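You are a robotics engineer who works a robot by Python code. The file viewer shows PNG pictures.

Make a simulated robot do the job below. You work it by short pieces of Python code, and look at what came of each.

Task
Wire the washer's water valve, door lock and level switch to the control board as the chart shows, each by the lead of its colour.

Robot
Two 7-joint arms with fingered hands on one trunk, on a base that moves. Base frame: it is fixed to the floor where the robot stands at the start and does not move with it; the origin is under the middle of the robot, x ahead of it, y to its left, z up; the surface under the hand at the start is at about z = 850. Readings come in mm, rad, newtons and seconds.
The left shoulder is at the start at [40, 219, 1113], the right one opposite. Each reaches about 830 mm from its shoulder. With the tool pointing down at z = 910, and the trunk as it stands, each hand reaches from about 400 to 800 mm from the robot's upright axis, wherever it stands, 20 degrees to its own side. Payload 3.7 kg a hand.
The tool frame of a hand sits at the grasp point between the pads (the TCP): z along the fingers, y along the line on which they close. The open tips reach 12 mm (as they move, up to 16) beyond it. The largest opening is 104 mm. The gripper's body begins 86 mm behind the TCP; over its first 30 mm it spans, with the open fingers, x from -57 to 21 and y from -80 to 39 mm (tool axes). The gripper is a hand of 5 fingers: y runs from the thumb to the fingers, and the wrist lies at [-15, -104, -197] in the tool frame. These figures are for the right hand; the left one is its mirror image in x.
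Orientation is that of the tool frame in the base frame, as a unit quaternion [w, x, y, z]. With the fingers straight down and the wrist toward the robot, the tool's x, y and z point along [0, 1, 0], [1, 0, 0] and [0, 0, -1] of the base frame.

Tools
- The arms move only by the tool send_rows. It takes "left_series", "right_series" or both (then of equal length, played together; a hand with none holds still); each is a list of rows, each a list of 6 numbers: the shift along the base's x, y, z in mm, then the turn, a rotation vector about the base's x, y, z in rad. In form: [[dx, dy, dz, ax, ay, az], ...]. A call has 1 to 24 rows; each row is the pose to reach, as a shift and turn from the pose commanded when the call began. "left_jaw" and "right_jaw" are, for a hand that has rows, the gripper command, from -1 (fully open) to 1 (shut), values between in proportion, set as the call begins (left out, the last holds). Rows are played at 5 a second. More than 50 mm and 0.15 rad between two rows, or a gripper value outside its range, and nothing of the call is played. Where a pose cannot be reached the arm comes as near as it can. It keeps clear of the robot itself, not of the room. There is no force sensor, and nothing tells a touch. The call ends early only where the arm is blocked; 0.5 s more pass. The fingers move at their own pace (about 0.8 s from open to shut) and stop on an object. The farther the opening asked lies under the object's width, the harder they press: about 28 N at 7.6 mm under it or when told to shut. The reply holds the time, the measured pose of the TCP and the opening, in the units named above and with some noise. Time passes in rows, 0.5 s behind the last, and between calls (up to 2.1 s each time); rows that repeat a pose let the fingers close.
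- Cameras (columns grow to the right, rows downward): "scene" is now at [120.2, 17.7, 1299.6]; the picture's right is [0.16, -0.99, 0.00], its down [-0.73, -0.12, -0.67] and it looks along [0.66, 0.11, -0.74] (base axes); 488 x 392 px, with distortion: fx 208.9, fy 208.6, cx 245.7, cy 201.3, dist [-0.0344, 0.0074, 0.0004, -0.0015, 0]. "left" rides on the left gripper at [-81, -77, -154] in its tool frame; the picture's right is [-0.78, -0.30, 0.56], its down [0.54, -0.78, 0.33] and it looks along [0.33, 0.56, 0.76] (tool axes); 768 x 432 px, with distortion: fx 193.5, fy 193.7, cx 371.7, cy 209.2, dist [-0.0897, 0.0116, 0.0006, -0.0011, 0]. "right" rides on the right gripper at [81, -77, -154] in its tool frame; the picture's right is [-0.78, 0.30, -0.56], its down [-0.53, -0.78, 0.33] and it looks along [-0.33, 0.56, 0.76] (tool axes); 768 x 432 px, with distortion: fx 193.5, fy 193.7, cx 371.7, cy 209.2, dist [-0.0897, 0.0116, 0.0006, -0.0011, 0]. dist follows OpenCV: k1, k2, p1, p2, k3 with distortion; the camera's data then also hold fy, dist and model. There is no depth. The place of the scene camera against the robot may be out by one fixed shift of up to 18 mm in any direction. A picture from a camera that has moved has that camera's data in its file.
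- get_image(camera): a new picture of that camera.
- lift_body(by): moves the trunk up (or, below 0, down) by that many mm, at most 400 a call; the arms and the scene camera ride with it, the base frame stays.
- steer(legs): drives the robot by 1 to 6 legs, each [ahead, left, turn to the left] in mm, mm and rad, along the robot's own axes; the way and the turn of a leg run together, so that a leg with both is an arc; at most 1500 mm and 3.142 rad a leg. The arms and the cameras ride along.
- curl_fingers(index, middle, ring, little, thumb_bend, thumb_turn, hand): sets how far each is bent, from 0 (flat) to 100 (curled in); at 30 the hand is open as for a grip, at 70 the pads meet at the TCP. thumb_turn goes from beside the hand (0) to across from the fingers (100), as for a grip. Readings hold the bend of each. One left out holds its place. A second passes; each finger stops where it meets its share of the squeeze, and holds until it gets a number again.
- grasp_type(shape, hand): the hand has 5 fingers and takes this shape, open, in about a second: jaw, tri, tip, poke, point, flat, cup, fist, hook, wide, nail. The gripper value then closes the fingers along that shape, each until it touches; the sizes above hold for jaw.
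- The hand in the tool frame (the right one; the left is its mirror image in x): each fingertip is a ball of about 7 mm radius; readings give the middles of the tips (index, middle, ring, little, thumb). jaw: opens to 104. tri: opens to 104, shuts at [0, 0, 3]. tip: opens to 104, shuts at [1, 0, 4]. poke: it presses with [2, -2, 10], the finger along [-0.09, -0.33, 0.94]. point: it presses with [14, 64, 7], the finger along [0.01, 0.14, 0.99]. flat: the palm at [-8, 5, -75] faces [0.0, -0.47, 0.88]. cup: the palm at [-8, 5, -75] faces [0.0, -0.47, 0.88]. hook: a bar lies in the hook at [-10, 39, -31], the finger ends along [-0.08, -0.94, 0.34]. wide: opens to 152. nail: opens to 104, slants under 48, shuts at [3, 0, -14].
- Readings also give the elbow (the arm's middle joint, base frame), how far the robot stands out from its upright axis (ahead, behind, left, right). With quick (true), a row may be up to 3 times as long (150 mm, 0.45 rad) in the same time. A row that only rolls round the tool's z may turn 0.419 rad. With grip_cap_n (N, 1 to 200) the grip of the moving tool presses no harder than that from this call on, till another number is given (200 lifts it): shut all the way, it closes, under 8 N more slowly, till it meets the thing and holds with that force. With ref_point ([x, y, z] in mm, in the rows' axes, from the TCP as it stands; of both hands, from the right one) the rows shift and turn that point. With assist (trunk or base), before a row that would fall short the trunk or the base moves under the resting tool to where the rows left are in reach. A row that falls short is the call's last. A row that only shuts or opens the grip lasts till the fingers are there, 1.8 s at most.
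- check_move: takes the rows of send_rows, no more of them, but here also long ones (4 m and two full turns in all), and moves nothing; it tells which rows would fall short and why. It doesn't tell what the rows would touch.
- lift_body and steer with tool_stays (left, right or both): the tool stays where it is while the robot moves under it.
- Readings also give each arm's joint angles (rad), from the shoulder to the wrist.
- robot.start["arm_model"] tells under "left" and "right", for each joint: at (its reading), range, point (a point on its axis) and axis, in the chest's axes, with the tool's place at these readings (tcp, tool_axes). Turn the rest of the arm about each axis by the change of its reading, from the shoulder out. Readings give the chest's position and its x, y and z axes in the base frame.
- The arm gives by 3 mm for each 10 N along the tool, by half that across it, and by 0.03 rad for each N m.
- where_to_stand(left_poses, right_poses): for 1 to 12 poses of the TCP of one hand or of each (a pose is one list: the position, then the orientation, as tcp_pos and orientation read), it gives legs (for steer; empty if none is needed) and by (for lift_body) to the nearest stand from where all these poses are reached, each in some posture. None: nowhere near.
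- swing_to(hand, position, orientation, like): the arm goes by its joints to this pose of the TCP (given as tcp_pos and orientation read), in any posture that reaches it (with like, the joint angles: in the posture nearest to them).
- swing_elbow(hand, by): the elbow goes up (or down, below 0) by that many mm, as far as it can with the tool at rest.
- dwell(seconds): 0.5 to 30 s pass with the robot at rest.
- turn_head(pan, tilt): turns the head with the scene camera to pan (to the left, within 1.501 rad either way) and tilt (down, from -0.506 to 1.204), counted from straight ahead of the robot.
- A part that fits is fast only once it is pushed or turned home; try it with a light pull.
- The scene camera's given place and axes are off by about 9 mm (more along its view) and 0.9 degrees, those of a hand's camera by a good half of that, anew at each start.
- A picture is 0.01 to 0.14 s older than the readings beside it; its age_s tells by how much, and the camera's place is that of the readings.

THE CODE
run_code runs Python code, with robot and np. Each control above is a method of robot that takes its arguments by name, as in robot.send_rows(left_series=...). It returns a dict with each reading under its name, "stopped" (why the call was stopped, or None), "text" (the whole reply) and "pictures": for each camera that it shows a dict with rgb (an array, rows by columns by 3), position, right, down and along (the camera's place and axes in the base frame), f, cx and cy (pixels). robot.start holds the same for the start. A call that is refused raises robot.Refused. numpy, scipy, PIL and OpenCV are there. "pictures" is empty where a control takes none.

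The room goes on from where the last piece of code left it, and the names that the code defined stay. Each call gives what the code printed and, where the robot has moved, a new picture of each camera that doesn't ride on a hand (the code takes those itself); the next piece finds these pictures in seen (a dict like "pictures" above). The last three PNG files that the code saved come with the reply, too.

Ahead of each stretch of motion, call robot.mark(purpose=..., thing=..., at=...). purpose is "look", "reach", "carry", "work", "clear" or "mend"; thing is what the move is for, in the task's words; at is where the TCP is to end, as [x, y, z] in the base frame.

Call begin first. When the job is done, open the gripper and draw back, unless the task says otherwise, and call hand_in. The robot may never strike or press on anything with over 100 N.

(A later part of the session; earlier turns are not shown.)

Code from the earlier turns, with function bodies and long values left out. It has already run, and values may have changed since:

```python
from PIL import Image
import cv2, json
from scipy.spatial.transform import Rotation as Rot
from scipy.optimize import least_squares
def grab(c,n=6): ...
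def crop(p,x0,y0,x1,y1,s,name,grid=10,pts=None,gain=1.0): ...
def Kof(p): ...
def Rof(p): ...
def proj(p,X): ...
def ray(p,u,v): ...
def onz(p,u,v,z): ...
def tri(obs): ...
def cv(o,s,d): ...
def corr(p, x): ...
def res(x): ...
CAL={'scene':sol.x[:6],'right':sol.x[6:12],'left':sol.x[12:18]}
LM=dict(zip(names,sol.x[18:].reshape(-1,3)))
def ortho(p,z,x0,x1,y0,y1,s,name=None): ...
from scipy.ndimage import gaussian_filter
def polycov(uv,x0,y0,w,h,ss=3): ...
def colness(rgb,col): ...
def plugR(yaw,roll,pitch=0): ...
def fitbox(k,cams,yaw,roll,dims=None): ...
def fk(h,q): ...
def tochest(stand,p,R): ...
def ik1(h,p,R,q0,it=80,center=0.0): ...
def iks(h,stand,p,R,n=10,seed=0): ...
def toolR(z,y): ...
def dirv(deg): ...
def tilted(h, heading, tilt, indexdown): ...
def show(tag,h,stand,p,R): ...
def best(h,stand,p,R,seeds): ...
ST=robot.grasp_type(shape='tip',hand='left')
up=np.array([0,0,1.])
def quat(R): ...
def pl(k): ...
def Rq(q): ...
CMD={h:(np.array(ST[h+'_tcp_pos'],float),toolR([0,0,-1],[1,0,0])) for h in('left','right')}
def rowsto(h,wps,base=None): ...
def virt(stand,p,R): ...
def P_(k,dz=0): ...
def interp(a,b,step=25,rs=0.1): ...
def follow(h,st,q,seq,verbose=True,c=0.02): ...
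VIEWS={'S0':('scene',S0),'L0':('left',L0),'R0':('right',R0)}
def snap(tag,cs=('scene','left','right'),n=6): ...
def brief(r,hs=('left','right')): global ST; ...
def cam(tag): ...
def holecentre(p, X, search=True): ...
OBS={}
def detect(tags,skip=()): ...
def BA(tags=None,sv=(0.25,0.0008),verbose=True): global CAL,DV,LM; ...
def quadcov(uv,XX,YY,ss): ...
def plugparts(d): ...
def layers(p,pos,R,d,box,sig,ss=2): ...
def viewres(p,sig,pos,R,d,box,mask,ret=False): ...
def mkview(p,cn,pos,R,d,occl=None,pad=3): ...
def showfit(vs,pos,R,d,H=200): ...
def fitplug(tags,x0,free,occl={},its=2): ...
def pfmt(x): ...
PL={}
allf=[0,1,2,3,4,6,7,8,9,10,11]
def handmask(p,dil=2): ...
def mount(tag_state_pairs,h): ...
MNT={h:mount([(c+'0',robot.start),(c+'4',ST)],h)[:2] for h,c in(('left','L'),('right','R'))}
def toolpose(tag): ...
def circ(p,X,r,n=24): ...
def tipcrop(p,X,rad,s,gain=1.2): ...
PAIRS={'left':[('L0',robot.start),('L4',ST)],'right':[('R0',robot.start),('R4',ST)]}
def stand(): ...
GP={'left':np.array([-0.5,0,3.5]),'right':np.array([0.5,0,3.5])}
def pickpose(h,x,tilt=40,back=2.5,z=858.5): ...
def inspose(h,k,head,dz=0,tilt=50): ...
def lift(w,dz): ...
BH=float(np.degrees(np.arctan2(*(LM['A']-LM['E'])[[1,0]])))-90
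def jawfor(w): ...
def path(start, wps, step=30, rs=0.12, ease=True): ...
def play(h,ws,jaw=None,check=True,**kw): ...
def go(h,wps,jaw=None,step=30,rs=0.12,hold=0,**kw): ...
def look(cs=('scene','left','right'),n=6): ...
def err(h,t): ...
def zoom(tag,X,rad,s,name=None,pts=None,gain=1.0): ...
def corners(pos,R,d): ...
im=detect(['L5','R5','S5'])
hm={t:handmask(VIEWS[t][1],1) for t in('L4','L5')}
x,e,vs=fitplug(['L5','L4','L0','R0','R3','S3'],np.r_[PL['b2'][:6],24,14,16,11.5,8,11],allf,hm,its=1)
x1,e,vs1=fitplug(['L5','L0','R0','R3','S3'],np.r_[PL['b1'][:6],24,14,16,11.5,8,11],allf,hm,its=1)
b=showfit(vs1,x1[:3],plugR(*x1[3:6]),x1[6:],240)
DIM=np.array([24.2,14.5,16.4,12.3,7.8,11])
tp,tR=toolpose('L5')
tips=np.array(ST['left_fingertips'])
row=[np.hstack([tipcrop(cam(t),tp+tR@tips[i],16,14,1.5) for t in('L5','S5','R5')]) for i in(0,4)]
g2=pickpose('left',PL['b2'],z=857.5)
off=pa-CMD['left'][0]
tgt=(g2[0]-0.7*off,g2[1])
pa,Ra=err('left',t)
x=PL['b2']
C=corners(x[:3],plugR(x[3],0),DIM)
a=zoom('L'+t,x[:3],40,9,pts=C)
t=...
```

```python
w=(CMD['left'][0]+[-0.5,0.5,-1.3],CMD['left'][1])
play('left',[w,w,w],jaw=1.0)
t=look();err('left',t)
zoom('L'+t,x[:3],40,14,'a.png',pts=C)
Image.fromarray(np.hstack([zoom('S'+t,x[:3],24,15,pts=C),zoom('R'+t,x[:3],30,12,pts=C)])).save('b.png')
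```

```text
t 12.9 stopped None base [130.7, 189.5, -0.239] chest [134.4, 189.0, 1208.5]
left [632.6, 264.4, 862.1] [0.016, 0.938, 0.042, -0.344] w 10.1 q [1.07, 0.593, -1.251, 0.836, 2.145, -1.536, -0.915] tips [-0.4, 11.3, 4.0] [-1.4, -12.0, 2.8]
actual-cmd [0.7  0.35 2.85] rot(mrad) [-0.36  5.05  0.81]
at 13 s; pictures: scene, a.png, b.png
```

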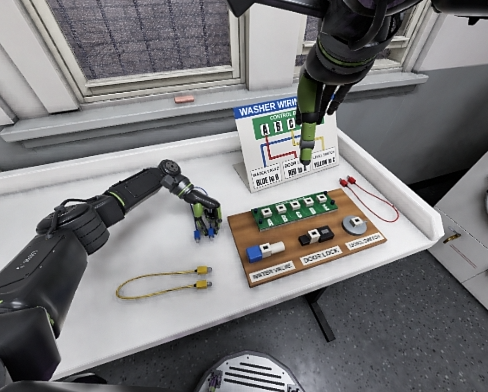

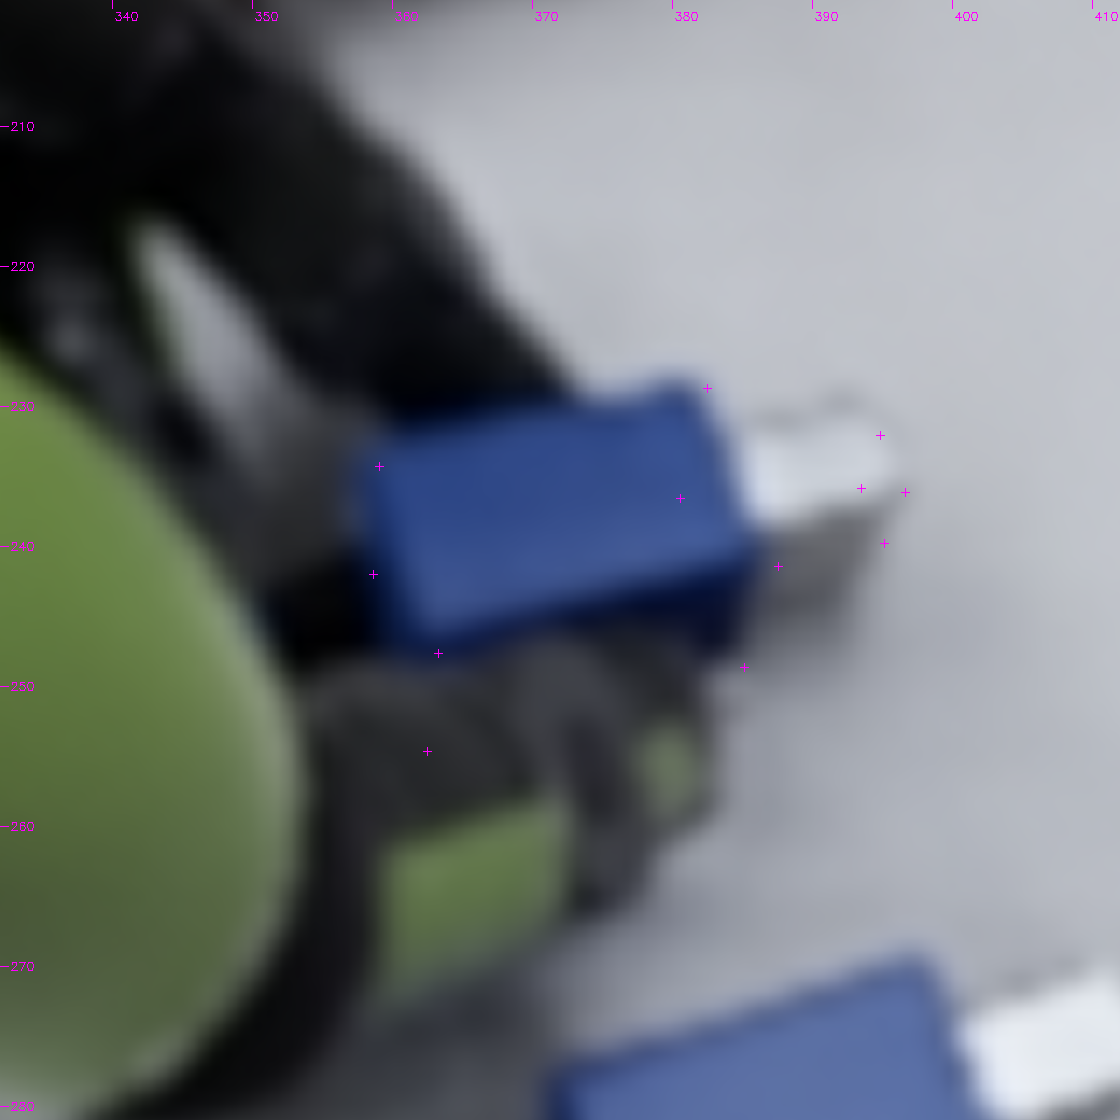

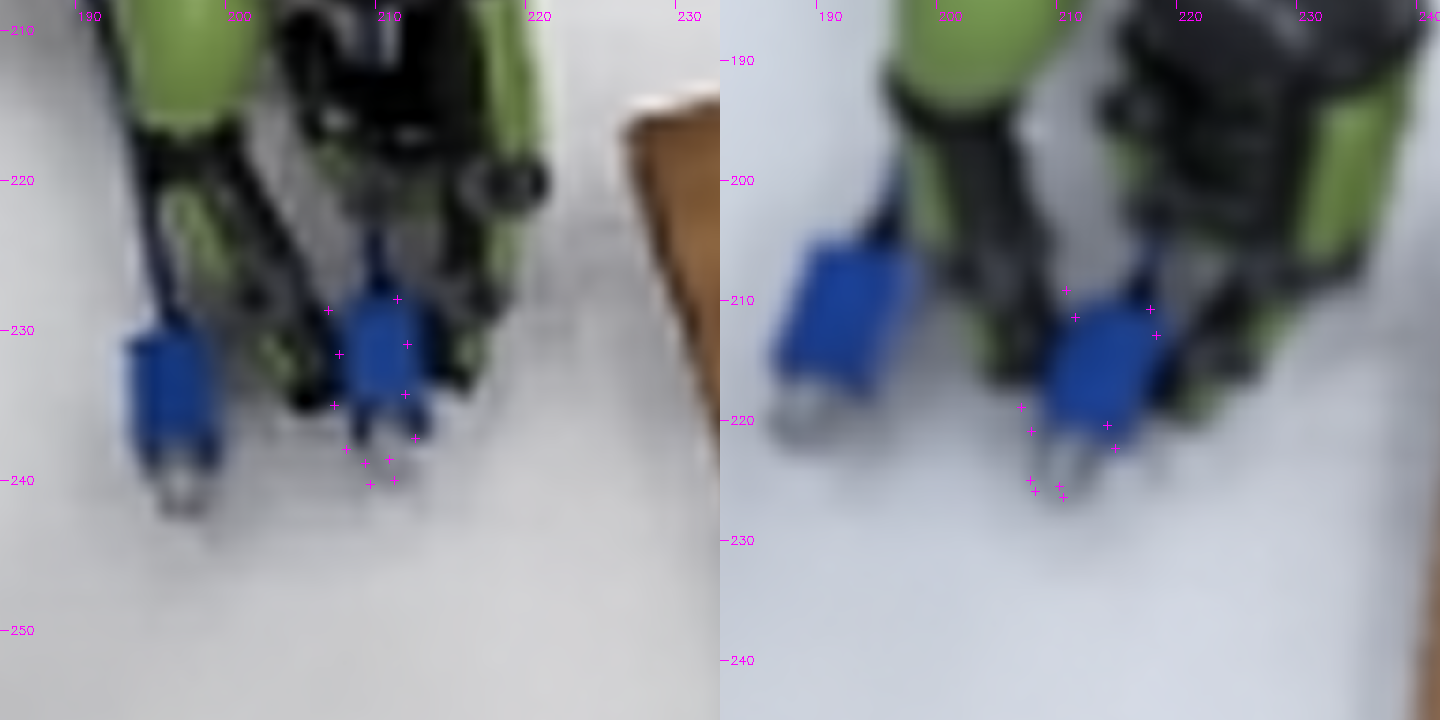

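```python
hv=inspose('left','WV',-90,38)
robot.mark(purpose='carry',thing='blue lead to water valve',at=[float(v) for v in hv[0]])
c=CMD['left']
ws=path(c,[lift(c,50)],step=20,ease=False)
mid=interp(lift(c,62),lift(hv,10),1000,0.95)
ws+=path(ws[-1],[(mid[0][0]+[0,0,12],mid[0][1])]+[hv],step=30,rs=0.13)
print(len(ws))
play('left',ws)
t=look();pa,Ra=err('left',t)
zoom('L'+t,pa-15*up,50,12,'a.png')
Image.fromarray(np.hstack([zoom('S'+t,pa-15*up,30,12),zoom('R'+t,pa-15*up,36,10)])).save('b.png')
```

```text
20
t 17.2 stopped None base [130.7, 189.5, -0.239] chest [134.2, 190.6, 1211.8]
left [531.8, 107.9, 956.4] [0.265, 0.708, -0.565, 0.332] w 9.1 q [0.85, 0.688, -0.981, 1.792, 1.941, -1.185, -2.19] tips [0.2, 12.9, 4.4] [-1.4, -12.0, 2.8]
actual-cmd [-1.79  0.01  0.94] rot(mrad) [-2.99  2.85  2.79]
at 18 s; pictures: scene, a.png, b.png
```

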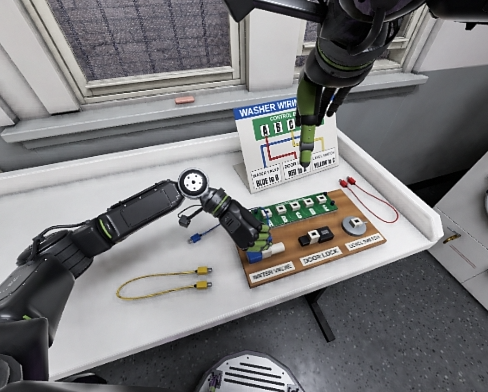

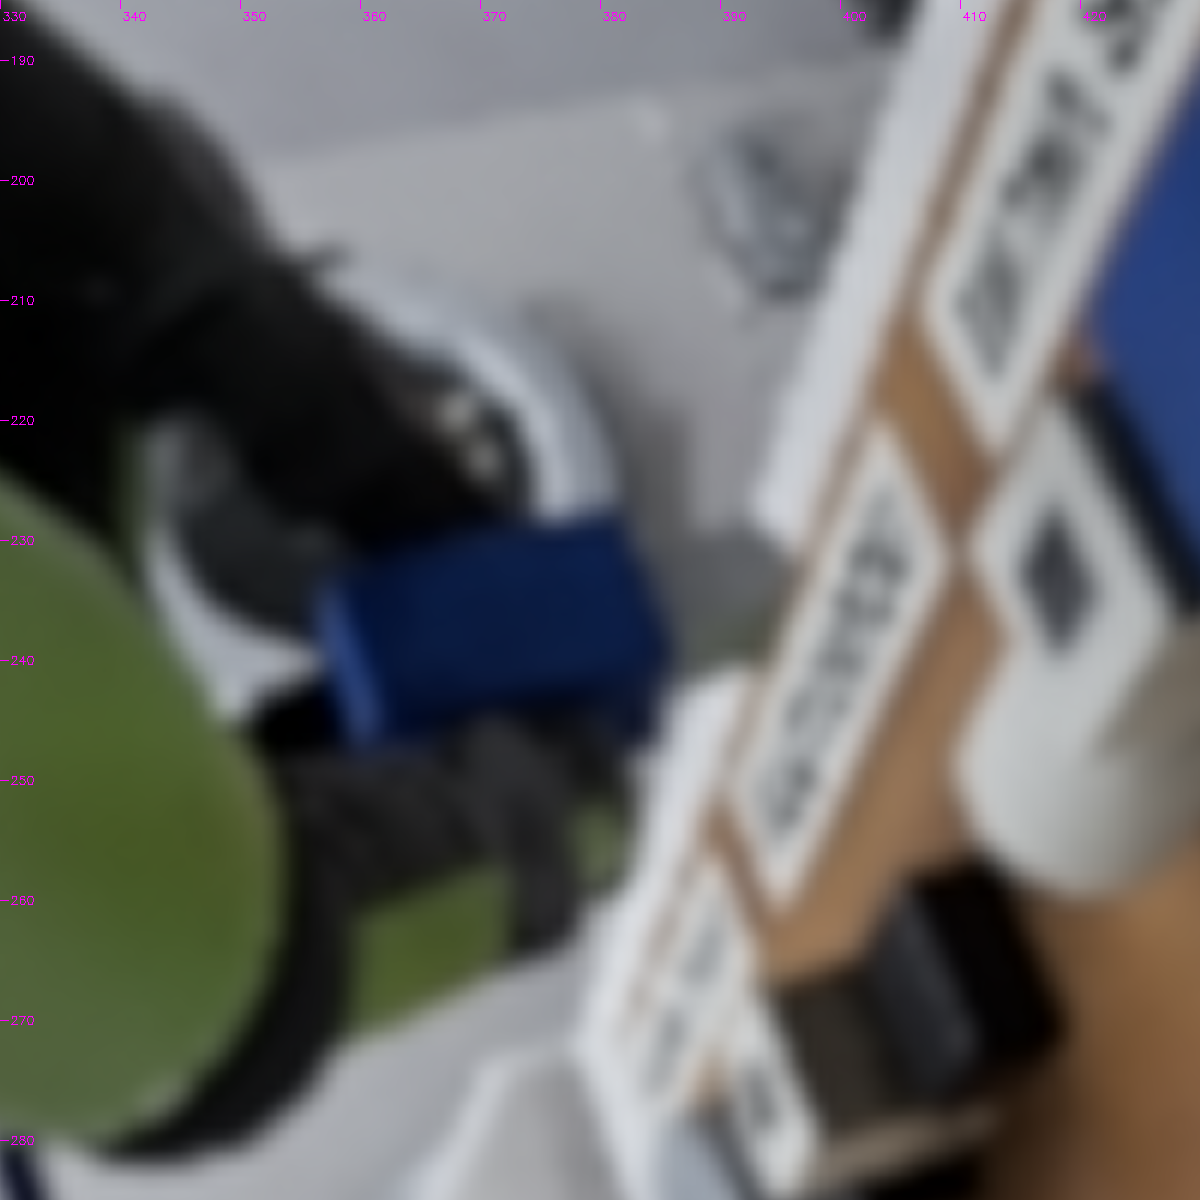

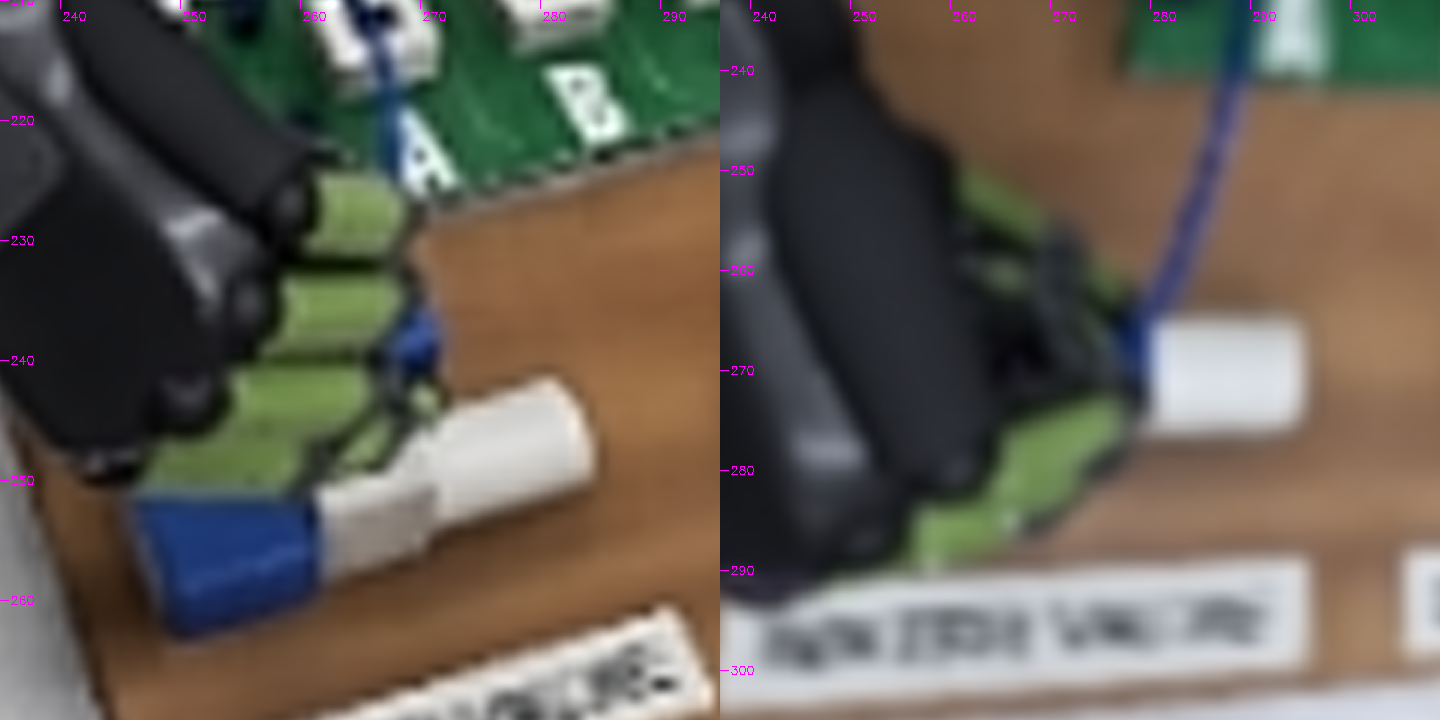

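```python
def gam(b,g=0.6):return (255*(b/255.)**g).astype(np.uint8)
def lc(tag,box=(348,220,404,258),s=13,pts=None,g=0.6):
    return gam(crop(VIEWS[tag][1],*box,s,None,grid=5,pts=pts),g)
Image.fromarray(np.vstack([np.hstack([lc('L6'),lc('L7')]),np.hstack([lc('L8'),lc('L8',g=0.4)])])).save('a.png')
crop(VIEWS['L8'][1],0,0,768,432,2,'b.png',grid=50);
```

```text
at 18 s; pictures: a.png, b.png
```

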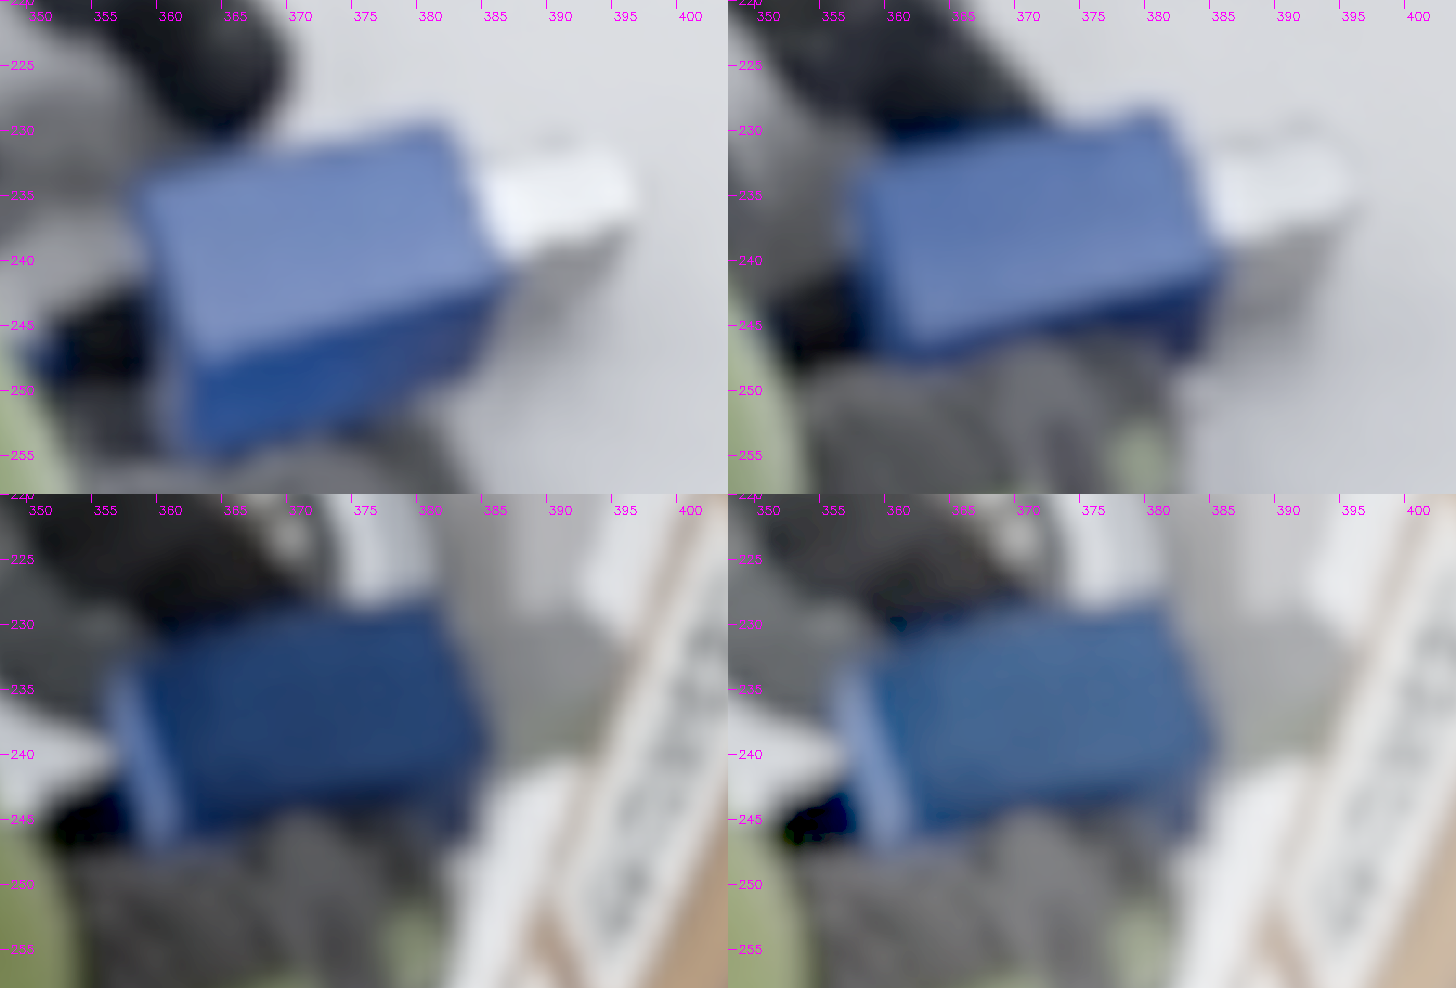

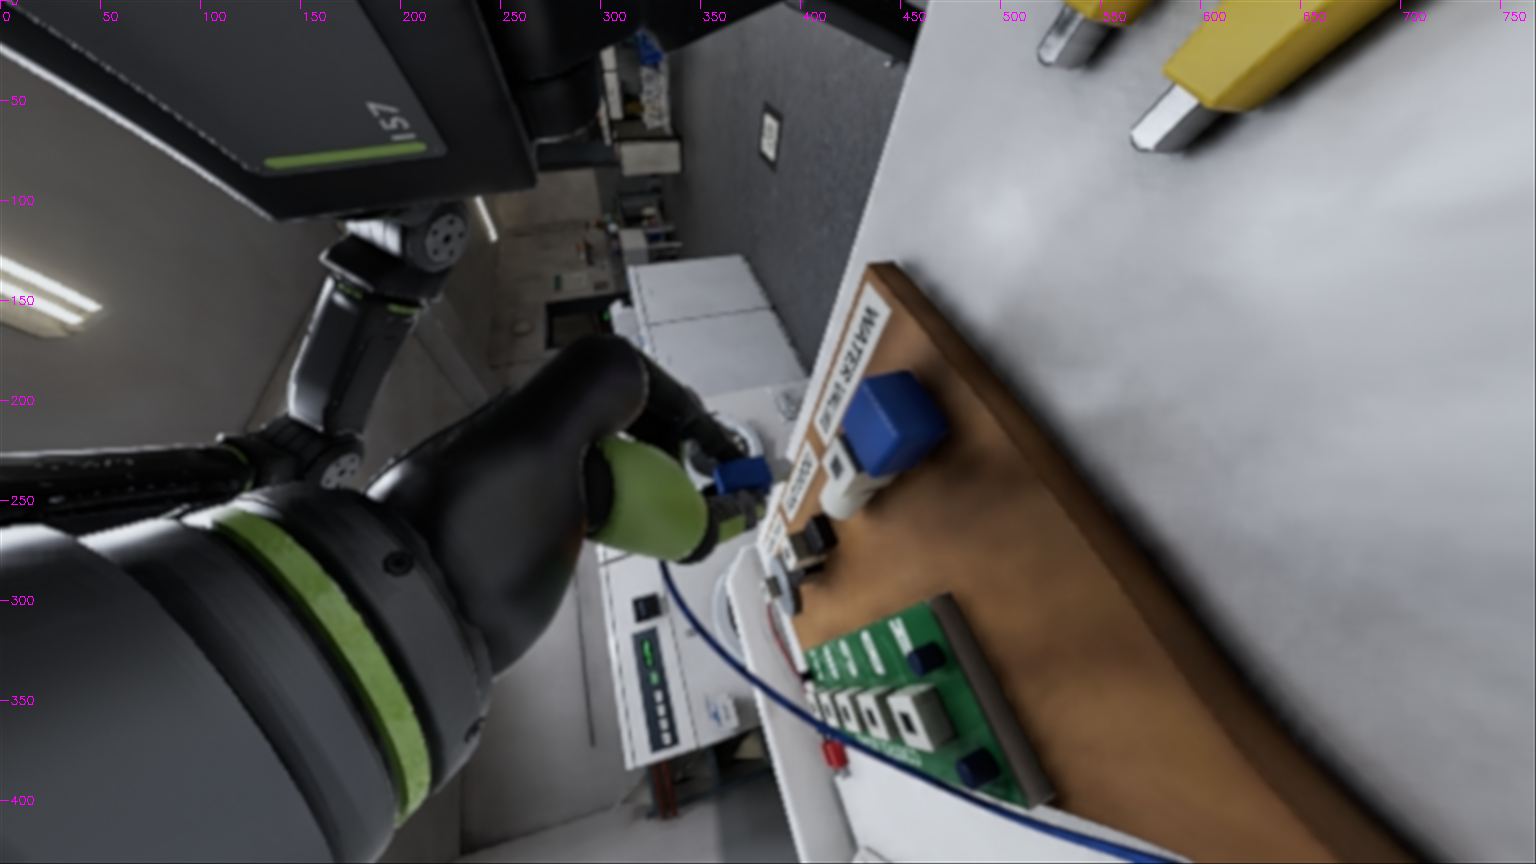

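```python
im=detect(['L6','L7','L8','R7','S7','R8','S8']);Image.fromarray(im).save('b.png')
for t in('R8','S8'):OBS[t]={k:v for k,v in OBS[t].items() if k not in('WV','A')}
print({t:list(OBS[t]) for t in('L6','L7','L8')})
BA()
crop(VIEWS['L8'][1],505,0,700,90,7.5,'a.png');
```

```text
{'L6': ['A', 'B', 'C', 'D', 'E', 'WV', 'DL'], 'L7': ['A', 'B', 'C', 'D', 'WV', 'DL'], 'L8': ['WV']}
scene [ -6.15  -1.33 -12.19] [ 0.49 -0.18  0.55] sd [1.35 1.39 1.05] [0.12 0.14 0.07]
right [ 6.87 -1.89 -0.46] [ 0.16 -0.22 -0.4 ] sd [1.12 1.04 0.58] [0.12 0.12 0.08]
left [ 2.43  1.1  -1.25] [-0.74  0.48  0.18] sd [0.44 0.34 0.56] [0.06 0.08 0.07]
A [663.94  84.86 901.66] [0.4  0.54 0.41]
B [674.83  36.11 901.62] [0.46 0.59 0.41]
C [685.65 -12.65 901.65] [0.53 0.65 0.41]
D [696.47 -61.35 901.66] [0.59 0.72 0.42]
E [ 707.29 -110.09  901.59] [0.66 0.8  0.42]
WV [535.73 107.45 901.46] [0.33 0.43 0.34]
DL [568.43 -39.04 901.42] [0.5  0.58 0.39]
LS [ 601.08 -185.63  901.22] [0.77 0.81 0.49]
S0 7 rms 0.08 [-0.02 -0.02  0.02] [ 0.1  -0.16 -0.22]
L0 8 rms 0.08 [ 0.28 -0.05  0.18] [-0.35 -0.54 -0.  ]
R0 7 rms 0.06 [ 0.04  0.21 -0.11] [-0.99  0.29 -0.12]
S2 8 rms 0.08 [ 0.06 -0.06  0.01] [0.37 0.48 0.12]
L2 8 rms 0.04 [ 0.07  0.19 -0.03] [-1.13  0.57  0.38]
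R2 8 rms 0.06 [-0.1  -0.12 -0.06] [ 0.74 -0.95  0.29]
S3 8 rms 0.05 [ 0.13  0.1  -0.05] [-0.61  1.26  0.14]
L3 7 rms 0.05 [-0.2  -0.08 -0.02] [ 1.25  0.07 -0.72]
R3 7 rms 0.05 [0.02 0.14 0.05] [-1.05  0.07 -0.23]
S4 8 rms 0.03 [-0.05 -0.02  0.03] [ 0.16 -0.45  0.05]
L4 7 rms 0.05 [0.29 0.25 0.08] [-1.42  1.28 -0.04]
R4 7 rms 0.06 [-0.03 -0.03  0.04] [-0.01 -0.15  0.1 ]
S5 8 rms 0.03 [-0.04 -0.    0.01] [ 0.02 -0.34  0.01]
L5 7 rms 0.07 [-0.23 -0.05 -0.19] [ 0.89 -1.19  0.18]
R5 7 rms 0.05 [-0.04  0.07 -0.01] [-0.43 -0.26 -0.22]
L6 7 rms 0.14 [-0.04  0.25 -0.03] [-0.64 -0.11 -0.5 ]
S7 8 rms 0.05 [-0.02  0.01 -0.01] [-0.08 -0.11 -0.03]
L7 6 rms 0.08 [-0.04 -0.88 -0.02] [1.09 0.26 0.76]
R7 7 rms 0.04 [ 0.07 -0.13  0.02] [0.77 0.42 0.06]
S8 6 rms 0.05 [-0.06 -0.01 -0.  ] [ 0.04 -0.34 -0.03]
L8 1 rms 0.01 [-0.07 -0.06  0.02] [ 0.13 -0.15 -0.01]
R8 5 rms 0.05 [ 0.06 -0.14  0.07] [0.93 0.34 0.03]
at 18 s; pictures: b.png, a.png
```

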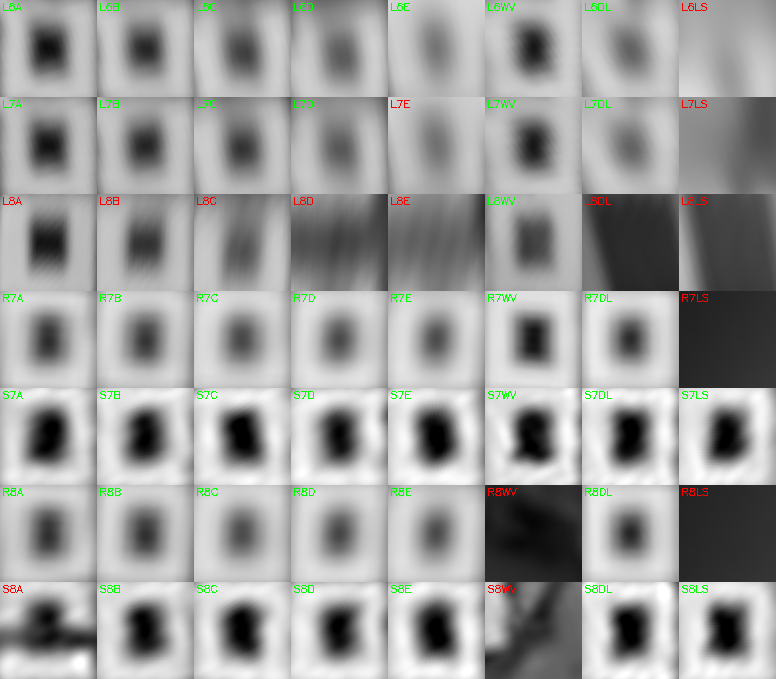

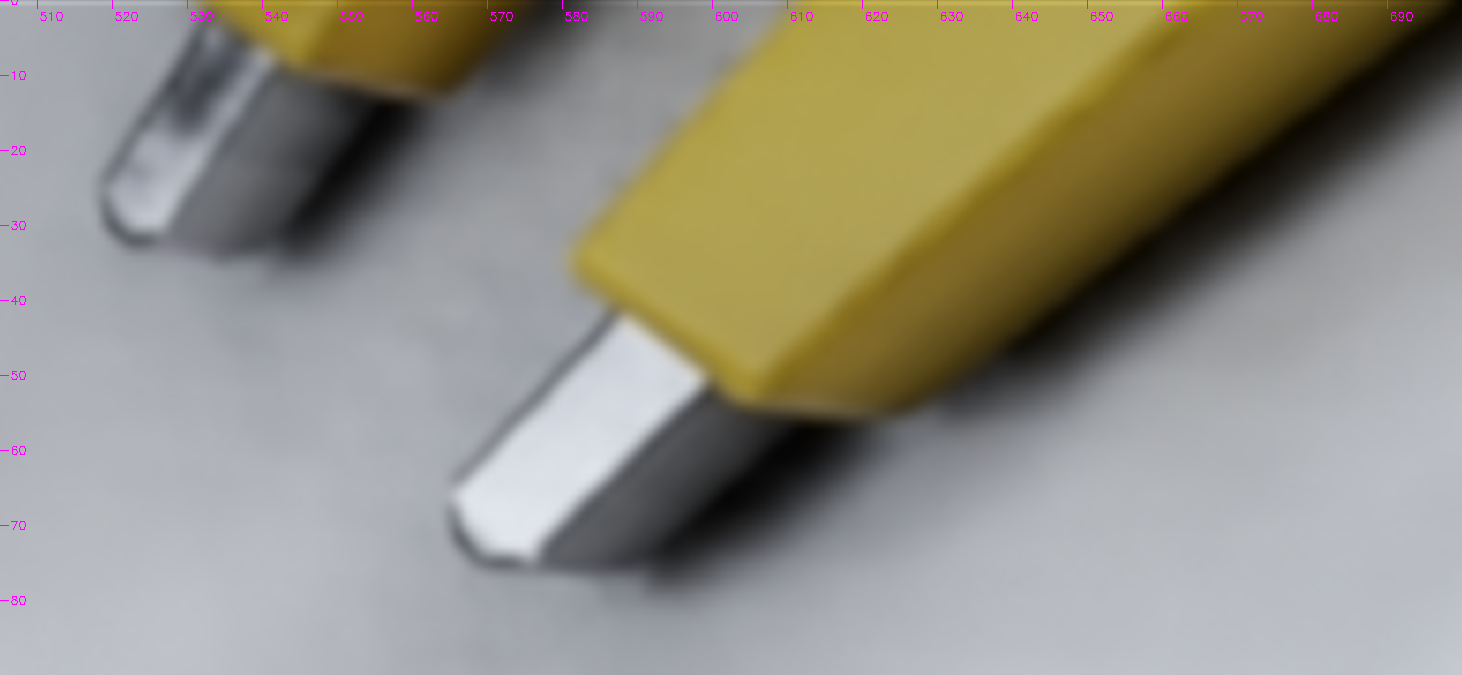

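```python
def addobs(t,ks):
    for k in ks:
        r=holecentre(cam(t),LM[k]);OBS.setdefault(t,{})[k]=r[0];print(t,k,'shift',round(r[1],2),r[0]-proj(cam(t),LM[k])[0])
addobs('L8',['A','B']);OBS['L6'].pop('E');BA(verbose=False);print(CAL['left'][:3],np.degrees(CAL['left'][3:]),{k:LM[k] for k in('WV','D')})
hm={t:handmask(VIEWS[t][1],1) for t in('L4','L5','L6','L7','S7','R7')}
x,e,vs=fitplug(['L6','L5','L4','L0','R0','R3','S3'],np.r_[PL['b2'][:6]+[1,-.5,2.5,0,0,0],DIM],[0,1,2,3,6,7,8,9,10,11],hm,its=1);print(pfmt(x),e)
PL['b2']=x
def intool(tag,x):
    tp,tR=toolpose(tag);return tR.T@(x[:3]-tp),tR.T@plugR(*x[3:6])
for t in('L6','L7'):
    a,b=intool(t,x);print(t,a,b.T)
Image.fromarray(showfit(vs,x[:3],plugR(*x[3:6]),x[6:],210)).save('a.png')
```

```text
L8 A shift 0.89 [0.13 0.78]
L8 B shift 2.2 [-0.28  0.69]
[ 2.75  1.38 -0.94] [-0.73  0.45  0.13] {'WV': array([535.85, 107.78, 901.37]), 'D': array([696.62, -60.7 , 901.64])}
pos [627.11 266.29 858.86] yaw/roll/pitch [185.02  -0.63   0.  ] dims [24.02 14.5  16.74 12.61  7.41  9.5 ] 8.302244957018255
L6 [-1.97 -1.06  5.27] [[-0.76 -0.    0.65]
 [ 0.    1.    0.01]
 [-0.65  0.01 -0.76]]
L7 [-1.68 -2.08  5.73] [[-0.76 -0.    0.65]
 [ 0.01  1.    0.01]
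 [-0.65  0.01 -0.76]]
at 18 s; pictures: a.png
```

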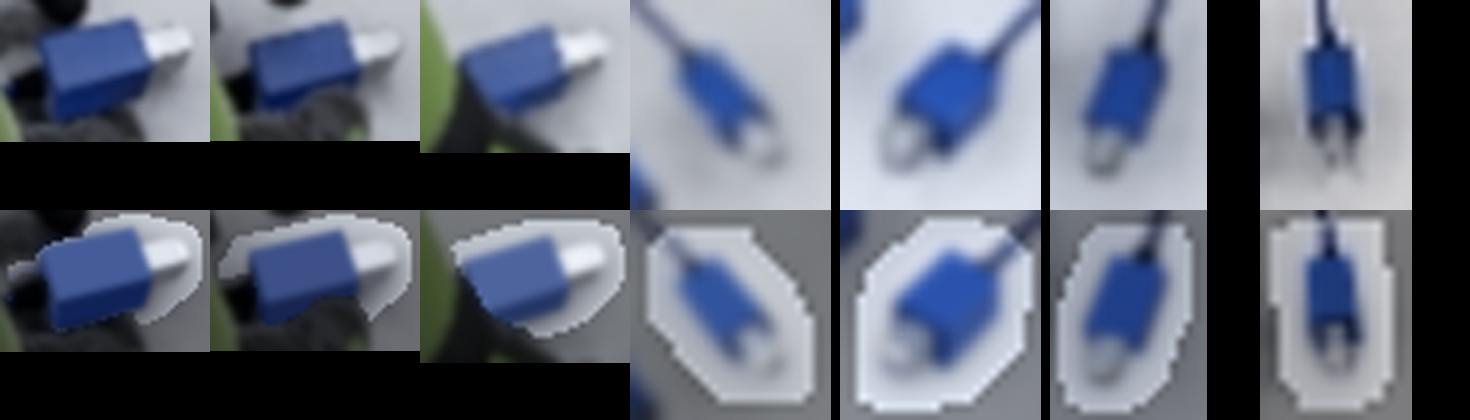

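```python
DIM=np.array([24.0,14.5,16.8,12.5,7.6,11.0])
def toolcam(tag):
    h,p=VIEWS[tag];T,Rm=MNT[h];q=dict(p);q['position']=T.copy();q['right'],q['down'],q['along']=Rm.T;return corr(q,CAL[h])
def inpaint(a,known):
    out=np.zeros_like(a);ws=np.zeros(a.shape[:2])
    for s,wt in((0.8,1),(1.6,.02),(4,1e-4),(10,1e-6)):
        out+=wt*np.stack([gaussian_filter(a[...,i]*known,s,truncate=6) for i in range(3)],-1);ws+=wt*gaussian_filter(known.astype(float),s,truncate=6)
    o=out/np.maximum(ws,1e-12)[...,None];o[known]=a[known];return o
def prep(p,sig,pos,R,d,occl,gap=2.0):
    V=np.vstack(plugparts(d)[2:]);uv=proj(p,pos+V@R.T);x0,y0=np.floor(uv.min(0)).astype(int)-7;x1,y1=np.ceil(uv.max(0)).astype(int)+8
    box=(x0,y0,x1-x0,y1-y0);ks,A=layers(p,pos,R,d,box,0.01);sil=sum(a for k,a in zip(ks,A) if k[0]>=2)
    dist=cv2.distanceTransform((sil<0.3).astype(np.uint8),cv2.DIST_L2,3);a=p['rgb'][y0:y1,x0:x1].astype(float)
    bg=inpaint(a,dist>gap);m=(dist<=gap)
    if occl is not None:m&=~occl[y0:y1,x0:x1]
    return p,sig,box,m,a,bg
def hres(v,pos,R,d,ret=False):
    p,sig,box,m,a,bg=v;ks,A=layers(p,pos,R,d,box,sig);A=[x for k,x in zip(ks,A) if k[0]>=2];sil=np.clip(sum(A),0,1)
    Y=a-(1-sil)[...,None]*bg;M=np.stack([x[m] for x in A],1);mean=a[m].mean(0)
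    col=np.linalg.solve(M.T@M+0.05*np.eye(len(A)),M.T@Y[m]+0.05*mean)
    if ret:return np.stack(A,-1)@col+(1-sil)[...,None]*bg
    e=(M@col-Y[m]);l=e.mean(1,keepdims=True)
    return (np.c_[l*0.8,(e-l)*1.5]/10).ravel()
def fithand(views,pos0,R0_,prior=(1.0,1.5,1.5,0.06,0.08,0.03),its=3,show=None,start=None):
    # views: (cam, sigma, occlusion); offsets in the plug's axes
    z=np.zeros(6) if start is None else np.array(start,float);sc=np.r_[1,1,1,.05,.05,.05];pr=np.array(prior)
    def pose(z):return pos0+R0_@z[:3],R0_@Rot.from_rotvec(z[3:]).as_matrix()
    for it in range(its):
        vs=[prep(p,s,*pose(z),DIM,o) for p,s,o in views]
        def f(u):
            y=z+u*sc;return np.concatenate([hres(v,*pose(y),DIM) for v in vs]+[3*y/pr])
        def jac(u):return np.stack([(f(u+0.06*e)-f(u-0.06*e))/0.12 for e in np.eye(6)],1)
        s=least_squares(f,np.zeros(6),jac=jac,max_nfev=10);z=z+s.x*sc
    sd=np.sqrt(np.diag(np.linalg.inv(s.jac.T@s.jac)))*sc*3
    pos,R=pose(z);print('shift',z[:3],'rot deg',np.degrees(z[3:]),'sd',sd[:3],np.degrees(sd[3:]),'rms',round(np.sqrt((s.fun**2).mean()),2))
    if show is not None:
        for v in vs:
            a=v[4];b=hres(v,pos,R,DIM,True);b[~v[3]]=a[~v[3]]*.5;k=440/max(a.shape[:2])
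            t=np.zeros((880,440,3),np.uint8)
            for i,im in enumerate((a,b)):
                q=gam(np.clip(cv2.resize(im.astype(np.float32),None,fx=k,fy=k,interpolation=cv2.INTER_CUBIC),0,255));t[440*i:440*i+q.shape[0],:q.shape[1]]=q[:440,:440]
            show.append(t)
    return pos,R
def polymask(pts,shape=(432,768)):
    m=np.zeros(shape,np.uint8);cv2.fillPoly(m,[np.round(np.array(pts)*8).astype(np.int32)],1,shift=3);return m>0
thumbL=polymask([(345,246),(364,245.5),(369,243),(378,242.5),(382,245),(384,252),(384,280),(345,280)])
p6,R6=intool('L6',x);sh=[]
for t,oc in(('L6',None),('L7',thumbL),('L8',thumbL)):
    ph,Rh=fithand([(toolcam(t),0.85,oc)],p6,R6,prior=(2,2,1.0,0.08,0.1,0.05),show=sh);print(t,ph,'tip',ph+Rh[:,0]*24.5,Rh[:,0])
Image.fromarray(np.hstack(sh)).save('a.png')
```

```text
shift [-0.73 -0.83  1.63] rot deg [-1.72  2.39  0.39] sd [0.25 0.35 0.73] [0.92 1.17 0.67] rms 0.48
L6 [-2.47 -1.88  3.55] tip [-20.47  -1.86  20.18] [-0.73  0.    0.68]
shift [-0.77  0.69  1.38] rot deg [-0.74  0.99 -1.93] sd [0.3  0.47 0.8 ] [1.76 1.78 0.91] rms 0.42
L7 [-2.28 -0.36  3.73] tip [-20.67  -1.3   19.89] [-0.75 -0.04  0.66]
shift [-0.63  0.73  2.  ] rot deg [-1.71 -5.02 -0.45] sd [0.24 0.39 0.75] [1.76 1.33 0.88] rms 0.43
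L8 [-2.79 -0.31  3.35] tip [-22.78  -0.58  17.51] [-0.82 -0.01  0.58]
at 18 s; pictures: a.png
```

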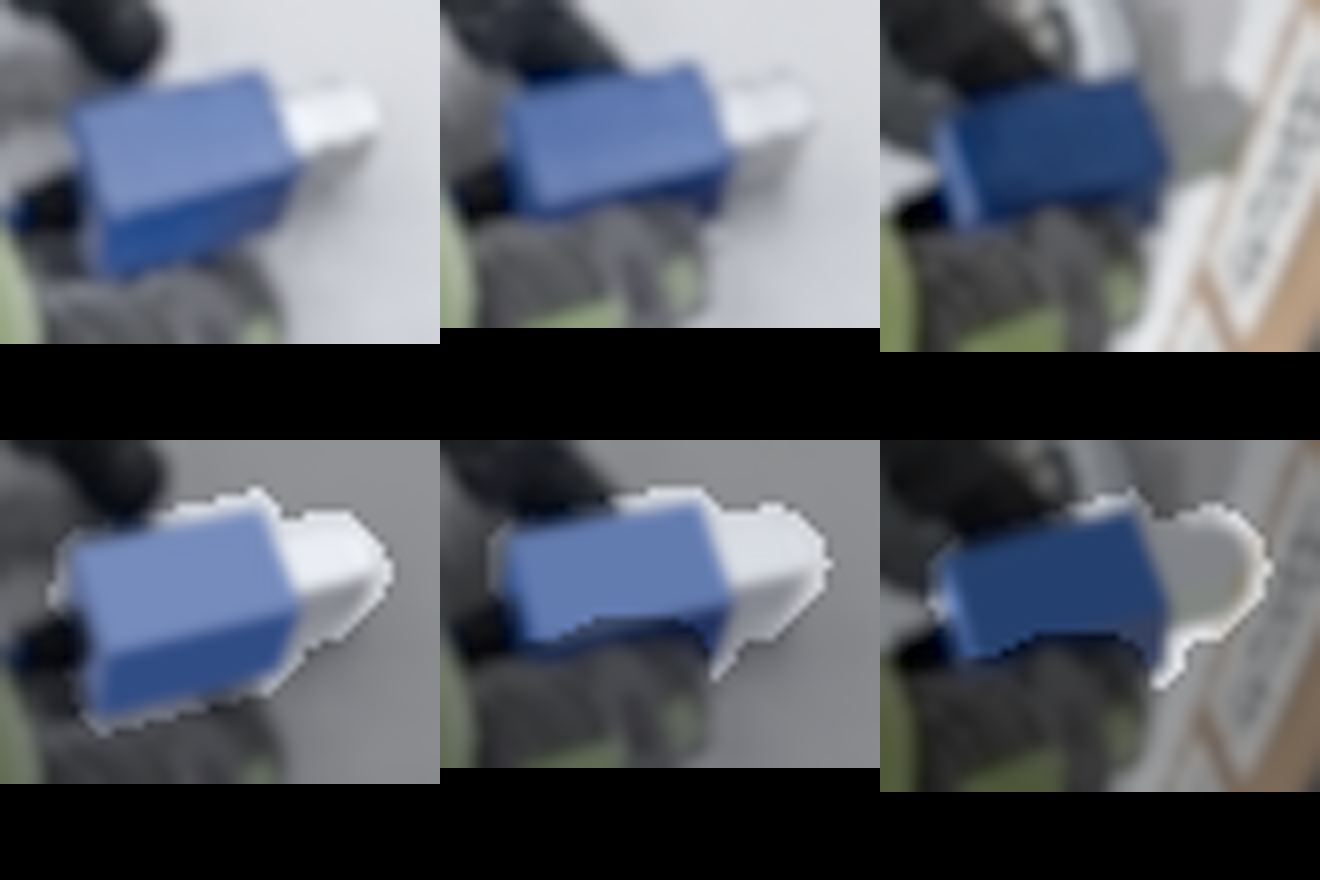

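```python
blade=polymask([(384,222),(388.5,240),(386.5,250),(410,250),(410,222)])
sh=[]
for t,oc in(('L6',thumbL|blade),('L7',thumbL|blade),('L8',thumbL|blade)):
    ph,Rh=fithand([(toolcam(t),0.85,oc)],p6,R6,prior=(2,2,1.0,0.08,0.1,0.05),show=sh);print(t,ph,'tip',ph+Rh[:,0]*24.5,Rh[:,0])
Image.fromarray(np.hstack(sh)).save('a.png')
a=VIEWS['L7'][1]['rgb'];b=VIEWS['L8'][1]['rgb'];c=VIEWS['L6'][1]['rgb']
for y in(235,240):
    print(y);print(np.arange(353,366));
    for im in(c,a,b):print(np.round(im[y,353:366,2]).astype(int),np.round(im[y,353:366,2]-im[y,353:366,0]).astype(int))
```

```text
shift [-0.21  0.14  0.48] rot deg [ 0.44  1.28 -1.69] sd [0.32 0.48 0.84] [1.98 2.02 1.08] rms 0.38
L6 [-2.13 -0.92  4.77] tip [-20.43  -1.76  21.03] [-0.75 -0.03  0.66]
shift [-0.72  0.96  1.08] rot deg [ 0.25  0.66 -2.01] sd [0.32 0.49 0.83] [1.9  1.93 1.03] rms 0.42
L7 [-2.13 -0.09  3.99] tip [-20.6   -1.07  20.05] [-0.75 -0.04  0.66]
shift [-0.79  1.    1.17] rot deg [-4.3  -3.97 -0.87] sd [0.28 0.43 0.83] [2.05 1.64 1.14] rms 0.39
L8 [-2.13 -0.06  3.88] tip [-21.86  -0.47  18.4 ] [-0.81 -0.02  0.59]
235
[353 354 355 356 357 358 359 360 361 362 363 364 365]
[ 58  57  58  64  71  84 103 126 138 143 146 149 152] [ 6  6  7 12 23 40 58 71 77 80 82 83 84]
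[ 55  54  54  63  79  95 111 125 132 133 134 133 134] [ 5  6  9 19 37 58 75 84 87 87 88 89 89]
[30 32 39 58 80 84 68 55 52 53 54 58 63] [ 5  7 13 27 43 52 53 50 48 48 49 51 53]
240
[353 354 355 356 357 358 359 360 361 362 363 364 365]
[119 116 111 108 108 110 108 105 126 146 154 154 154] [10 10 10 13 19 30 45 60 73 79 81 81 82]
[ 41  40  39  41  50  67  85 106 125 136 140 139 140] [ 3  4  5 12 25 45 64 77 83 85 86 86 86]
[168 155 139 120 107 110 116  97  71  59  58  59  60] [11 10 13 22 43 65 76 72 62 53 50 50 51]
at 18 s; pictures: a.png
```

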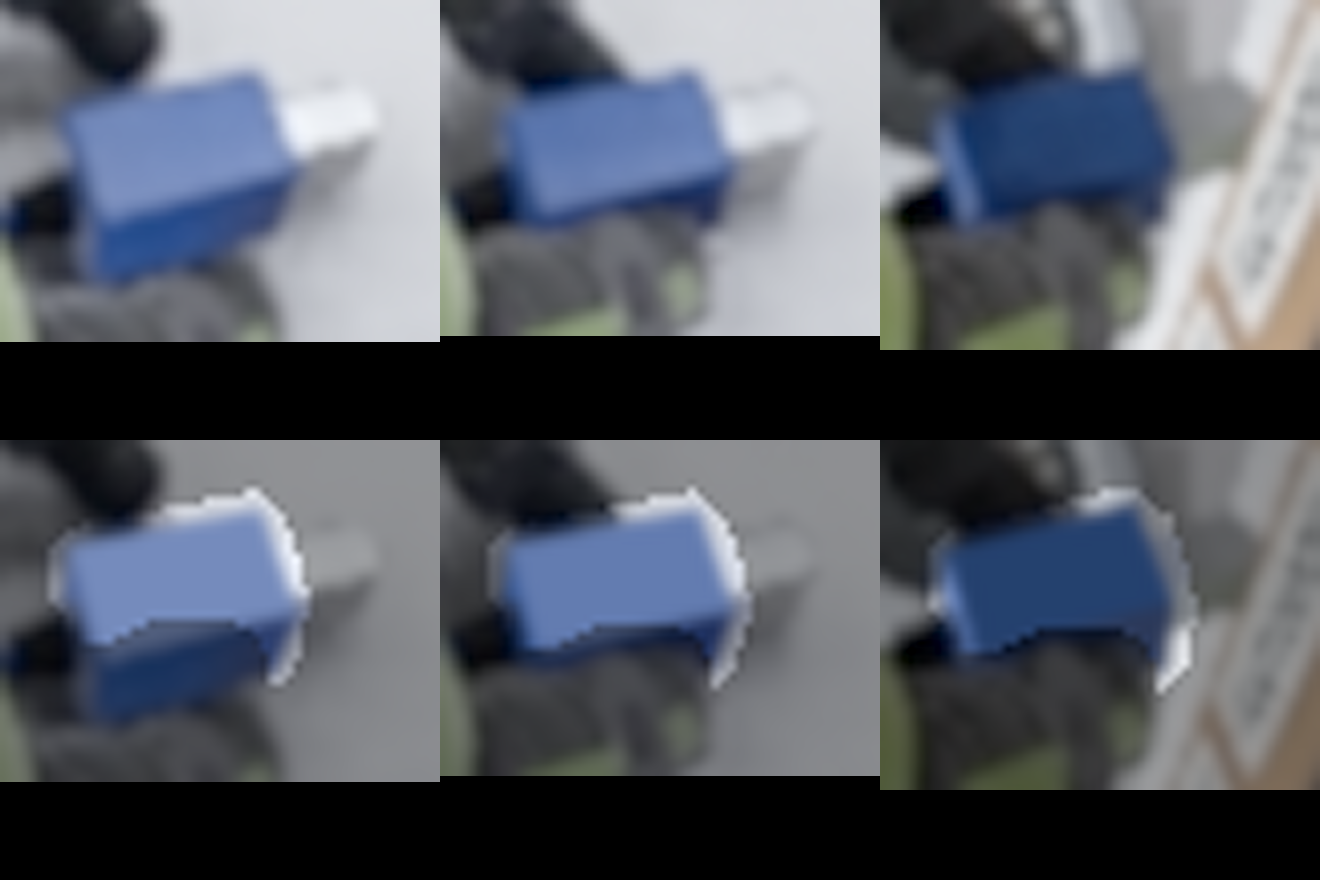

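```python
def handspheres(h,p,R,shape='tip'):
    S=[(0,12,3,8),(0,30,-20,9),(0,38,-45,10),(0,-14,2,9),(0,-28,-22,11),(0,-42,-55,16),(5,-40,-80,18),
       (-10,5,-32,10),(-26,3,-40,10),(-40,5,-48,10),(-10,28,-32,10),(-27,28,-36,10),(-43,25,-46,10),
       (3,25,-70,17),(-20,25,-72,17),(-42,18,-75,16),(-15,-10,-100,38),(-15,-45,-125,36),(-15,-75,-160,40),(-15,-104,-197,48),(81,-77,-154,22),(45,-72,-155,14)]
    if shape=='jaw':S+=[(6,59,3,8),(-11,59,4,8),(-28,60,0,8),(-43,57,-19,8),(0,-60,2,9),(0,-55,-30,12),(-15,50,-25,20)]
    S=np.array(S,float)
    if h=='left':S[:,0]*=-1
    return np.c_[p+S[:,:3]@R.T,S[:,3]]
def gap(A,B):return (np.linalg.norm(A[:,None,:3]-B[None,:,:3],axis=2)-A[:,None,3]-B[None,:,3]).min()
def floorz(X):
    f=(X[:,:2]-LM['WV'][:2])@dirv(BH)[:2];l=(X[:,:2]-LM['WV'][:2])@dirv(BH+90)[:2]
    z=np.where(f>-150-X[:,3],850,0);z=np.where((f>-75-X[:,3])&(l<80+X[:,3])&(l>-380-X[:,3]),866,z)
    return np.where((f>-35-X[:,3])&(l<60+X[:,3])&(l>-350-X[:,3]),905,z)
def camat(h,p,R):
    T,Rm=MNT[h];q=dict(VIEWS[h[0].upper()+'0'][1]);q['position']=p+R@T;q['right'],q['down'],q['along']=(R@Rm).T;return corr(q,CAL[h])
def segclear(a,b,S):
    d=b-a;t=np.clip((S[:,:3]-a)@d/(d@d),0,1);return (np.linalg.norm(a+t[:,None]*d-S[:,:3],axis=1)-S[:,3]).min()
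def observer(h,st,q0,cur,socks,other,n=6000,seed=0,shape='jaw',az=(185,230),dist=(150,260)):
    rng=np.random.default_rng(seed);out=[];sx=1 if h=='right' else -1
    for i in range(n):
        a=rng.uniform(*az);el=np.radians(rng.uniform(15,42));dd=rng.uniform(*dist)
        cpos=socks[0]+dd*(dirv(a)*np.cos(el)+up*np.sin(el));R=Rot.from_rotvec(rng.normal(0,.55,3)).as_matrix()@cur[1];p=cpos-R@MNT[h][0]
        S=handspheres(h,p,R,shape)
        if (S[:,2]-S[:,3]-floorz(S)).min()<25:continue
        c=camat(h,p,R);ok=True
        for s,O in zip(socks,other):
            d=s-c['position'];d/=np.linalg.norm(d);uv=proj(c,s)[0]
            if d@c['along']<.62 or not(40<uv[0]<728 and 35<uv[1]<397) or segclear(c['position'],s+8*up,np.vstack([S[:20],S[22:]]))<15 or gap(S,O)<45 or segclear(c['position'],s+4*up,O)<4:ok=False
        if not ok:continue
        Sc_=np.array([tochest(st,s[:3],R)[0] for s in S])
        if ((Sc_[:,0]-S[:,3]<165)&(np.abs(Sc_[:,1])-S[:,3]<190)).any():continue
        q=q0;mm=9
        for w in interp(cur,(p,R),90,.35):q,e,m,pts=ik1(h,*tochest(st,*w),q,14,0.02);mm=min(mm,m)
        if e>3 or mm<.15:continue
        ang=np.linalg.norm(Rot.from_matrix(R@cur[1].T).as_rotvec())
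        out.append((dd/100+abs(a-195)/40+ang*.7+el*1.2-min(mm,.4)*2,p,R,a,np.degrees(el),dd,ang,mm,q))
        if len(out)>=40:break
    return sorted(out,key=lambda o:o[0])
CMD['right']=toolpose('R8');CMD['right']=(np.array(ST['right_tcp_pos']),CMD['right'][1])
Ol=np.vstack([handspheres('left',*inspose('left','WV',-90,dz)) for dz in(20,45)])
out=observer('right',stand(),np.array(ST['right_joint angles']),CMD['right'],[LM['WV']],[Ol],n=20000)
for o in out[:6]:print(round(o[0],2),o[1],o[2][:,2],o[2][:,1],np.array(o[3:8]),o[8])
```

```text
3.34 [459.74 -55.69 944.65] [-0.07 -0.58 -0.81] [ 0.96  0.18 -0.21] [188.25  40.95 214.44   0.79   0.19] [ 1.81  0.49 -2.13  2.32 -2.27  1.54 -1.87]
3.35 [440.27 -70.44 935.01] [-0.15 -0.88 -0.46] [ 0.56  0.31 -0.77] [191.46  34.73 224.58   1.52   0.39] [ 1.8   0.29 -2.18  2.1  -1.88  1.54 -2.6 ]
3.52 [451.29 -36.75 920.9 ] [-0.01 -0.5  -0.86] [ 0.87  0.42 -0.26] [191.34  35.43 236.94   0.91   0.16] [ 1.69  0.62 -2.06  2.35 -2.37  1.38 -2.13]
3.56 [439.64 -51.94 931.58] [-0.13 -0.58 -0.8 ] [ 0.84  0.37 -0.4 ] [192.3   38.56 240.07   0.98   0.2 ] [ 1.75  0.58 -2.06  2.31 -2.16  1.42 -2.21]
3.63 [510.88 -82.36 942.21] [ 0.19 -0.37 -0.91] [0.93 0.35 0.06] [210.93  39.   226.73   0.73   0.18] [ 1.58  0.9  -1.96  2.33 -2.68  1.21 -2.14]
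3.68 [527.44 -65.35 971.76] [ 0.29 -0.5  -0.81] [0.88 0.48 0.02] [206.01  40.99 223.77   0.95   0.18] [ 1.74  0.75 -2.06  2.33 -2.68  1.29 -2.19]
at 18 s; pictures: none, as the robot has not moved
```

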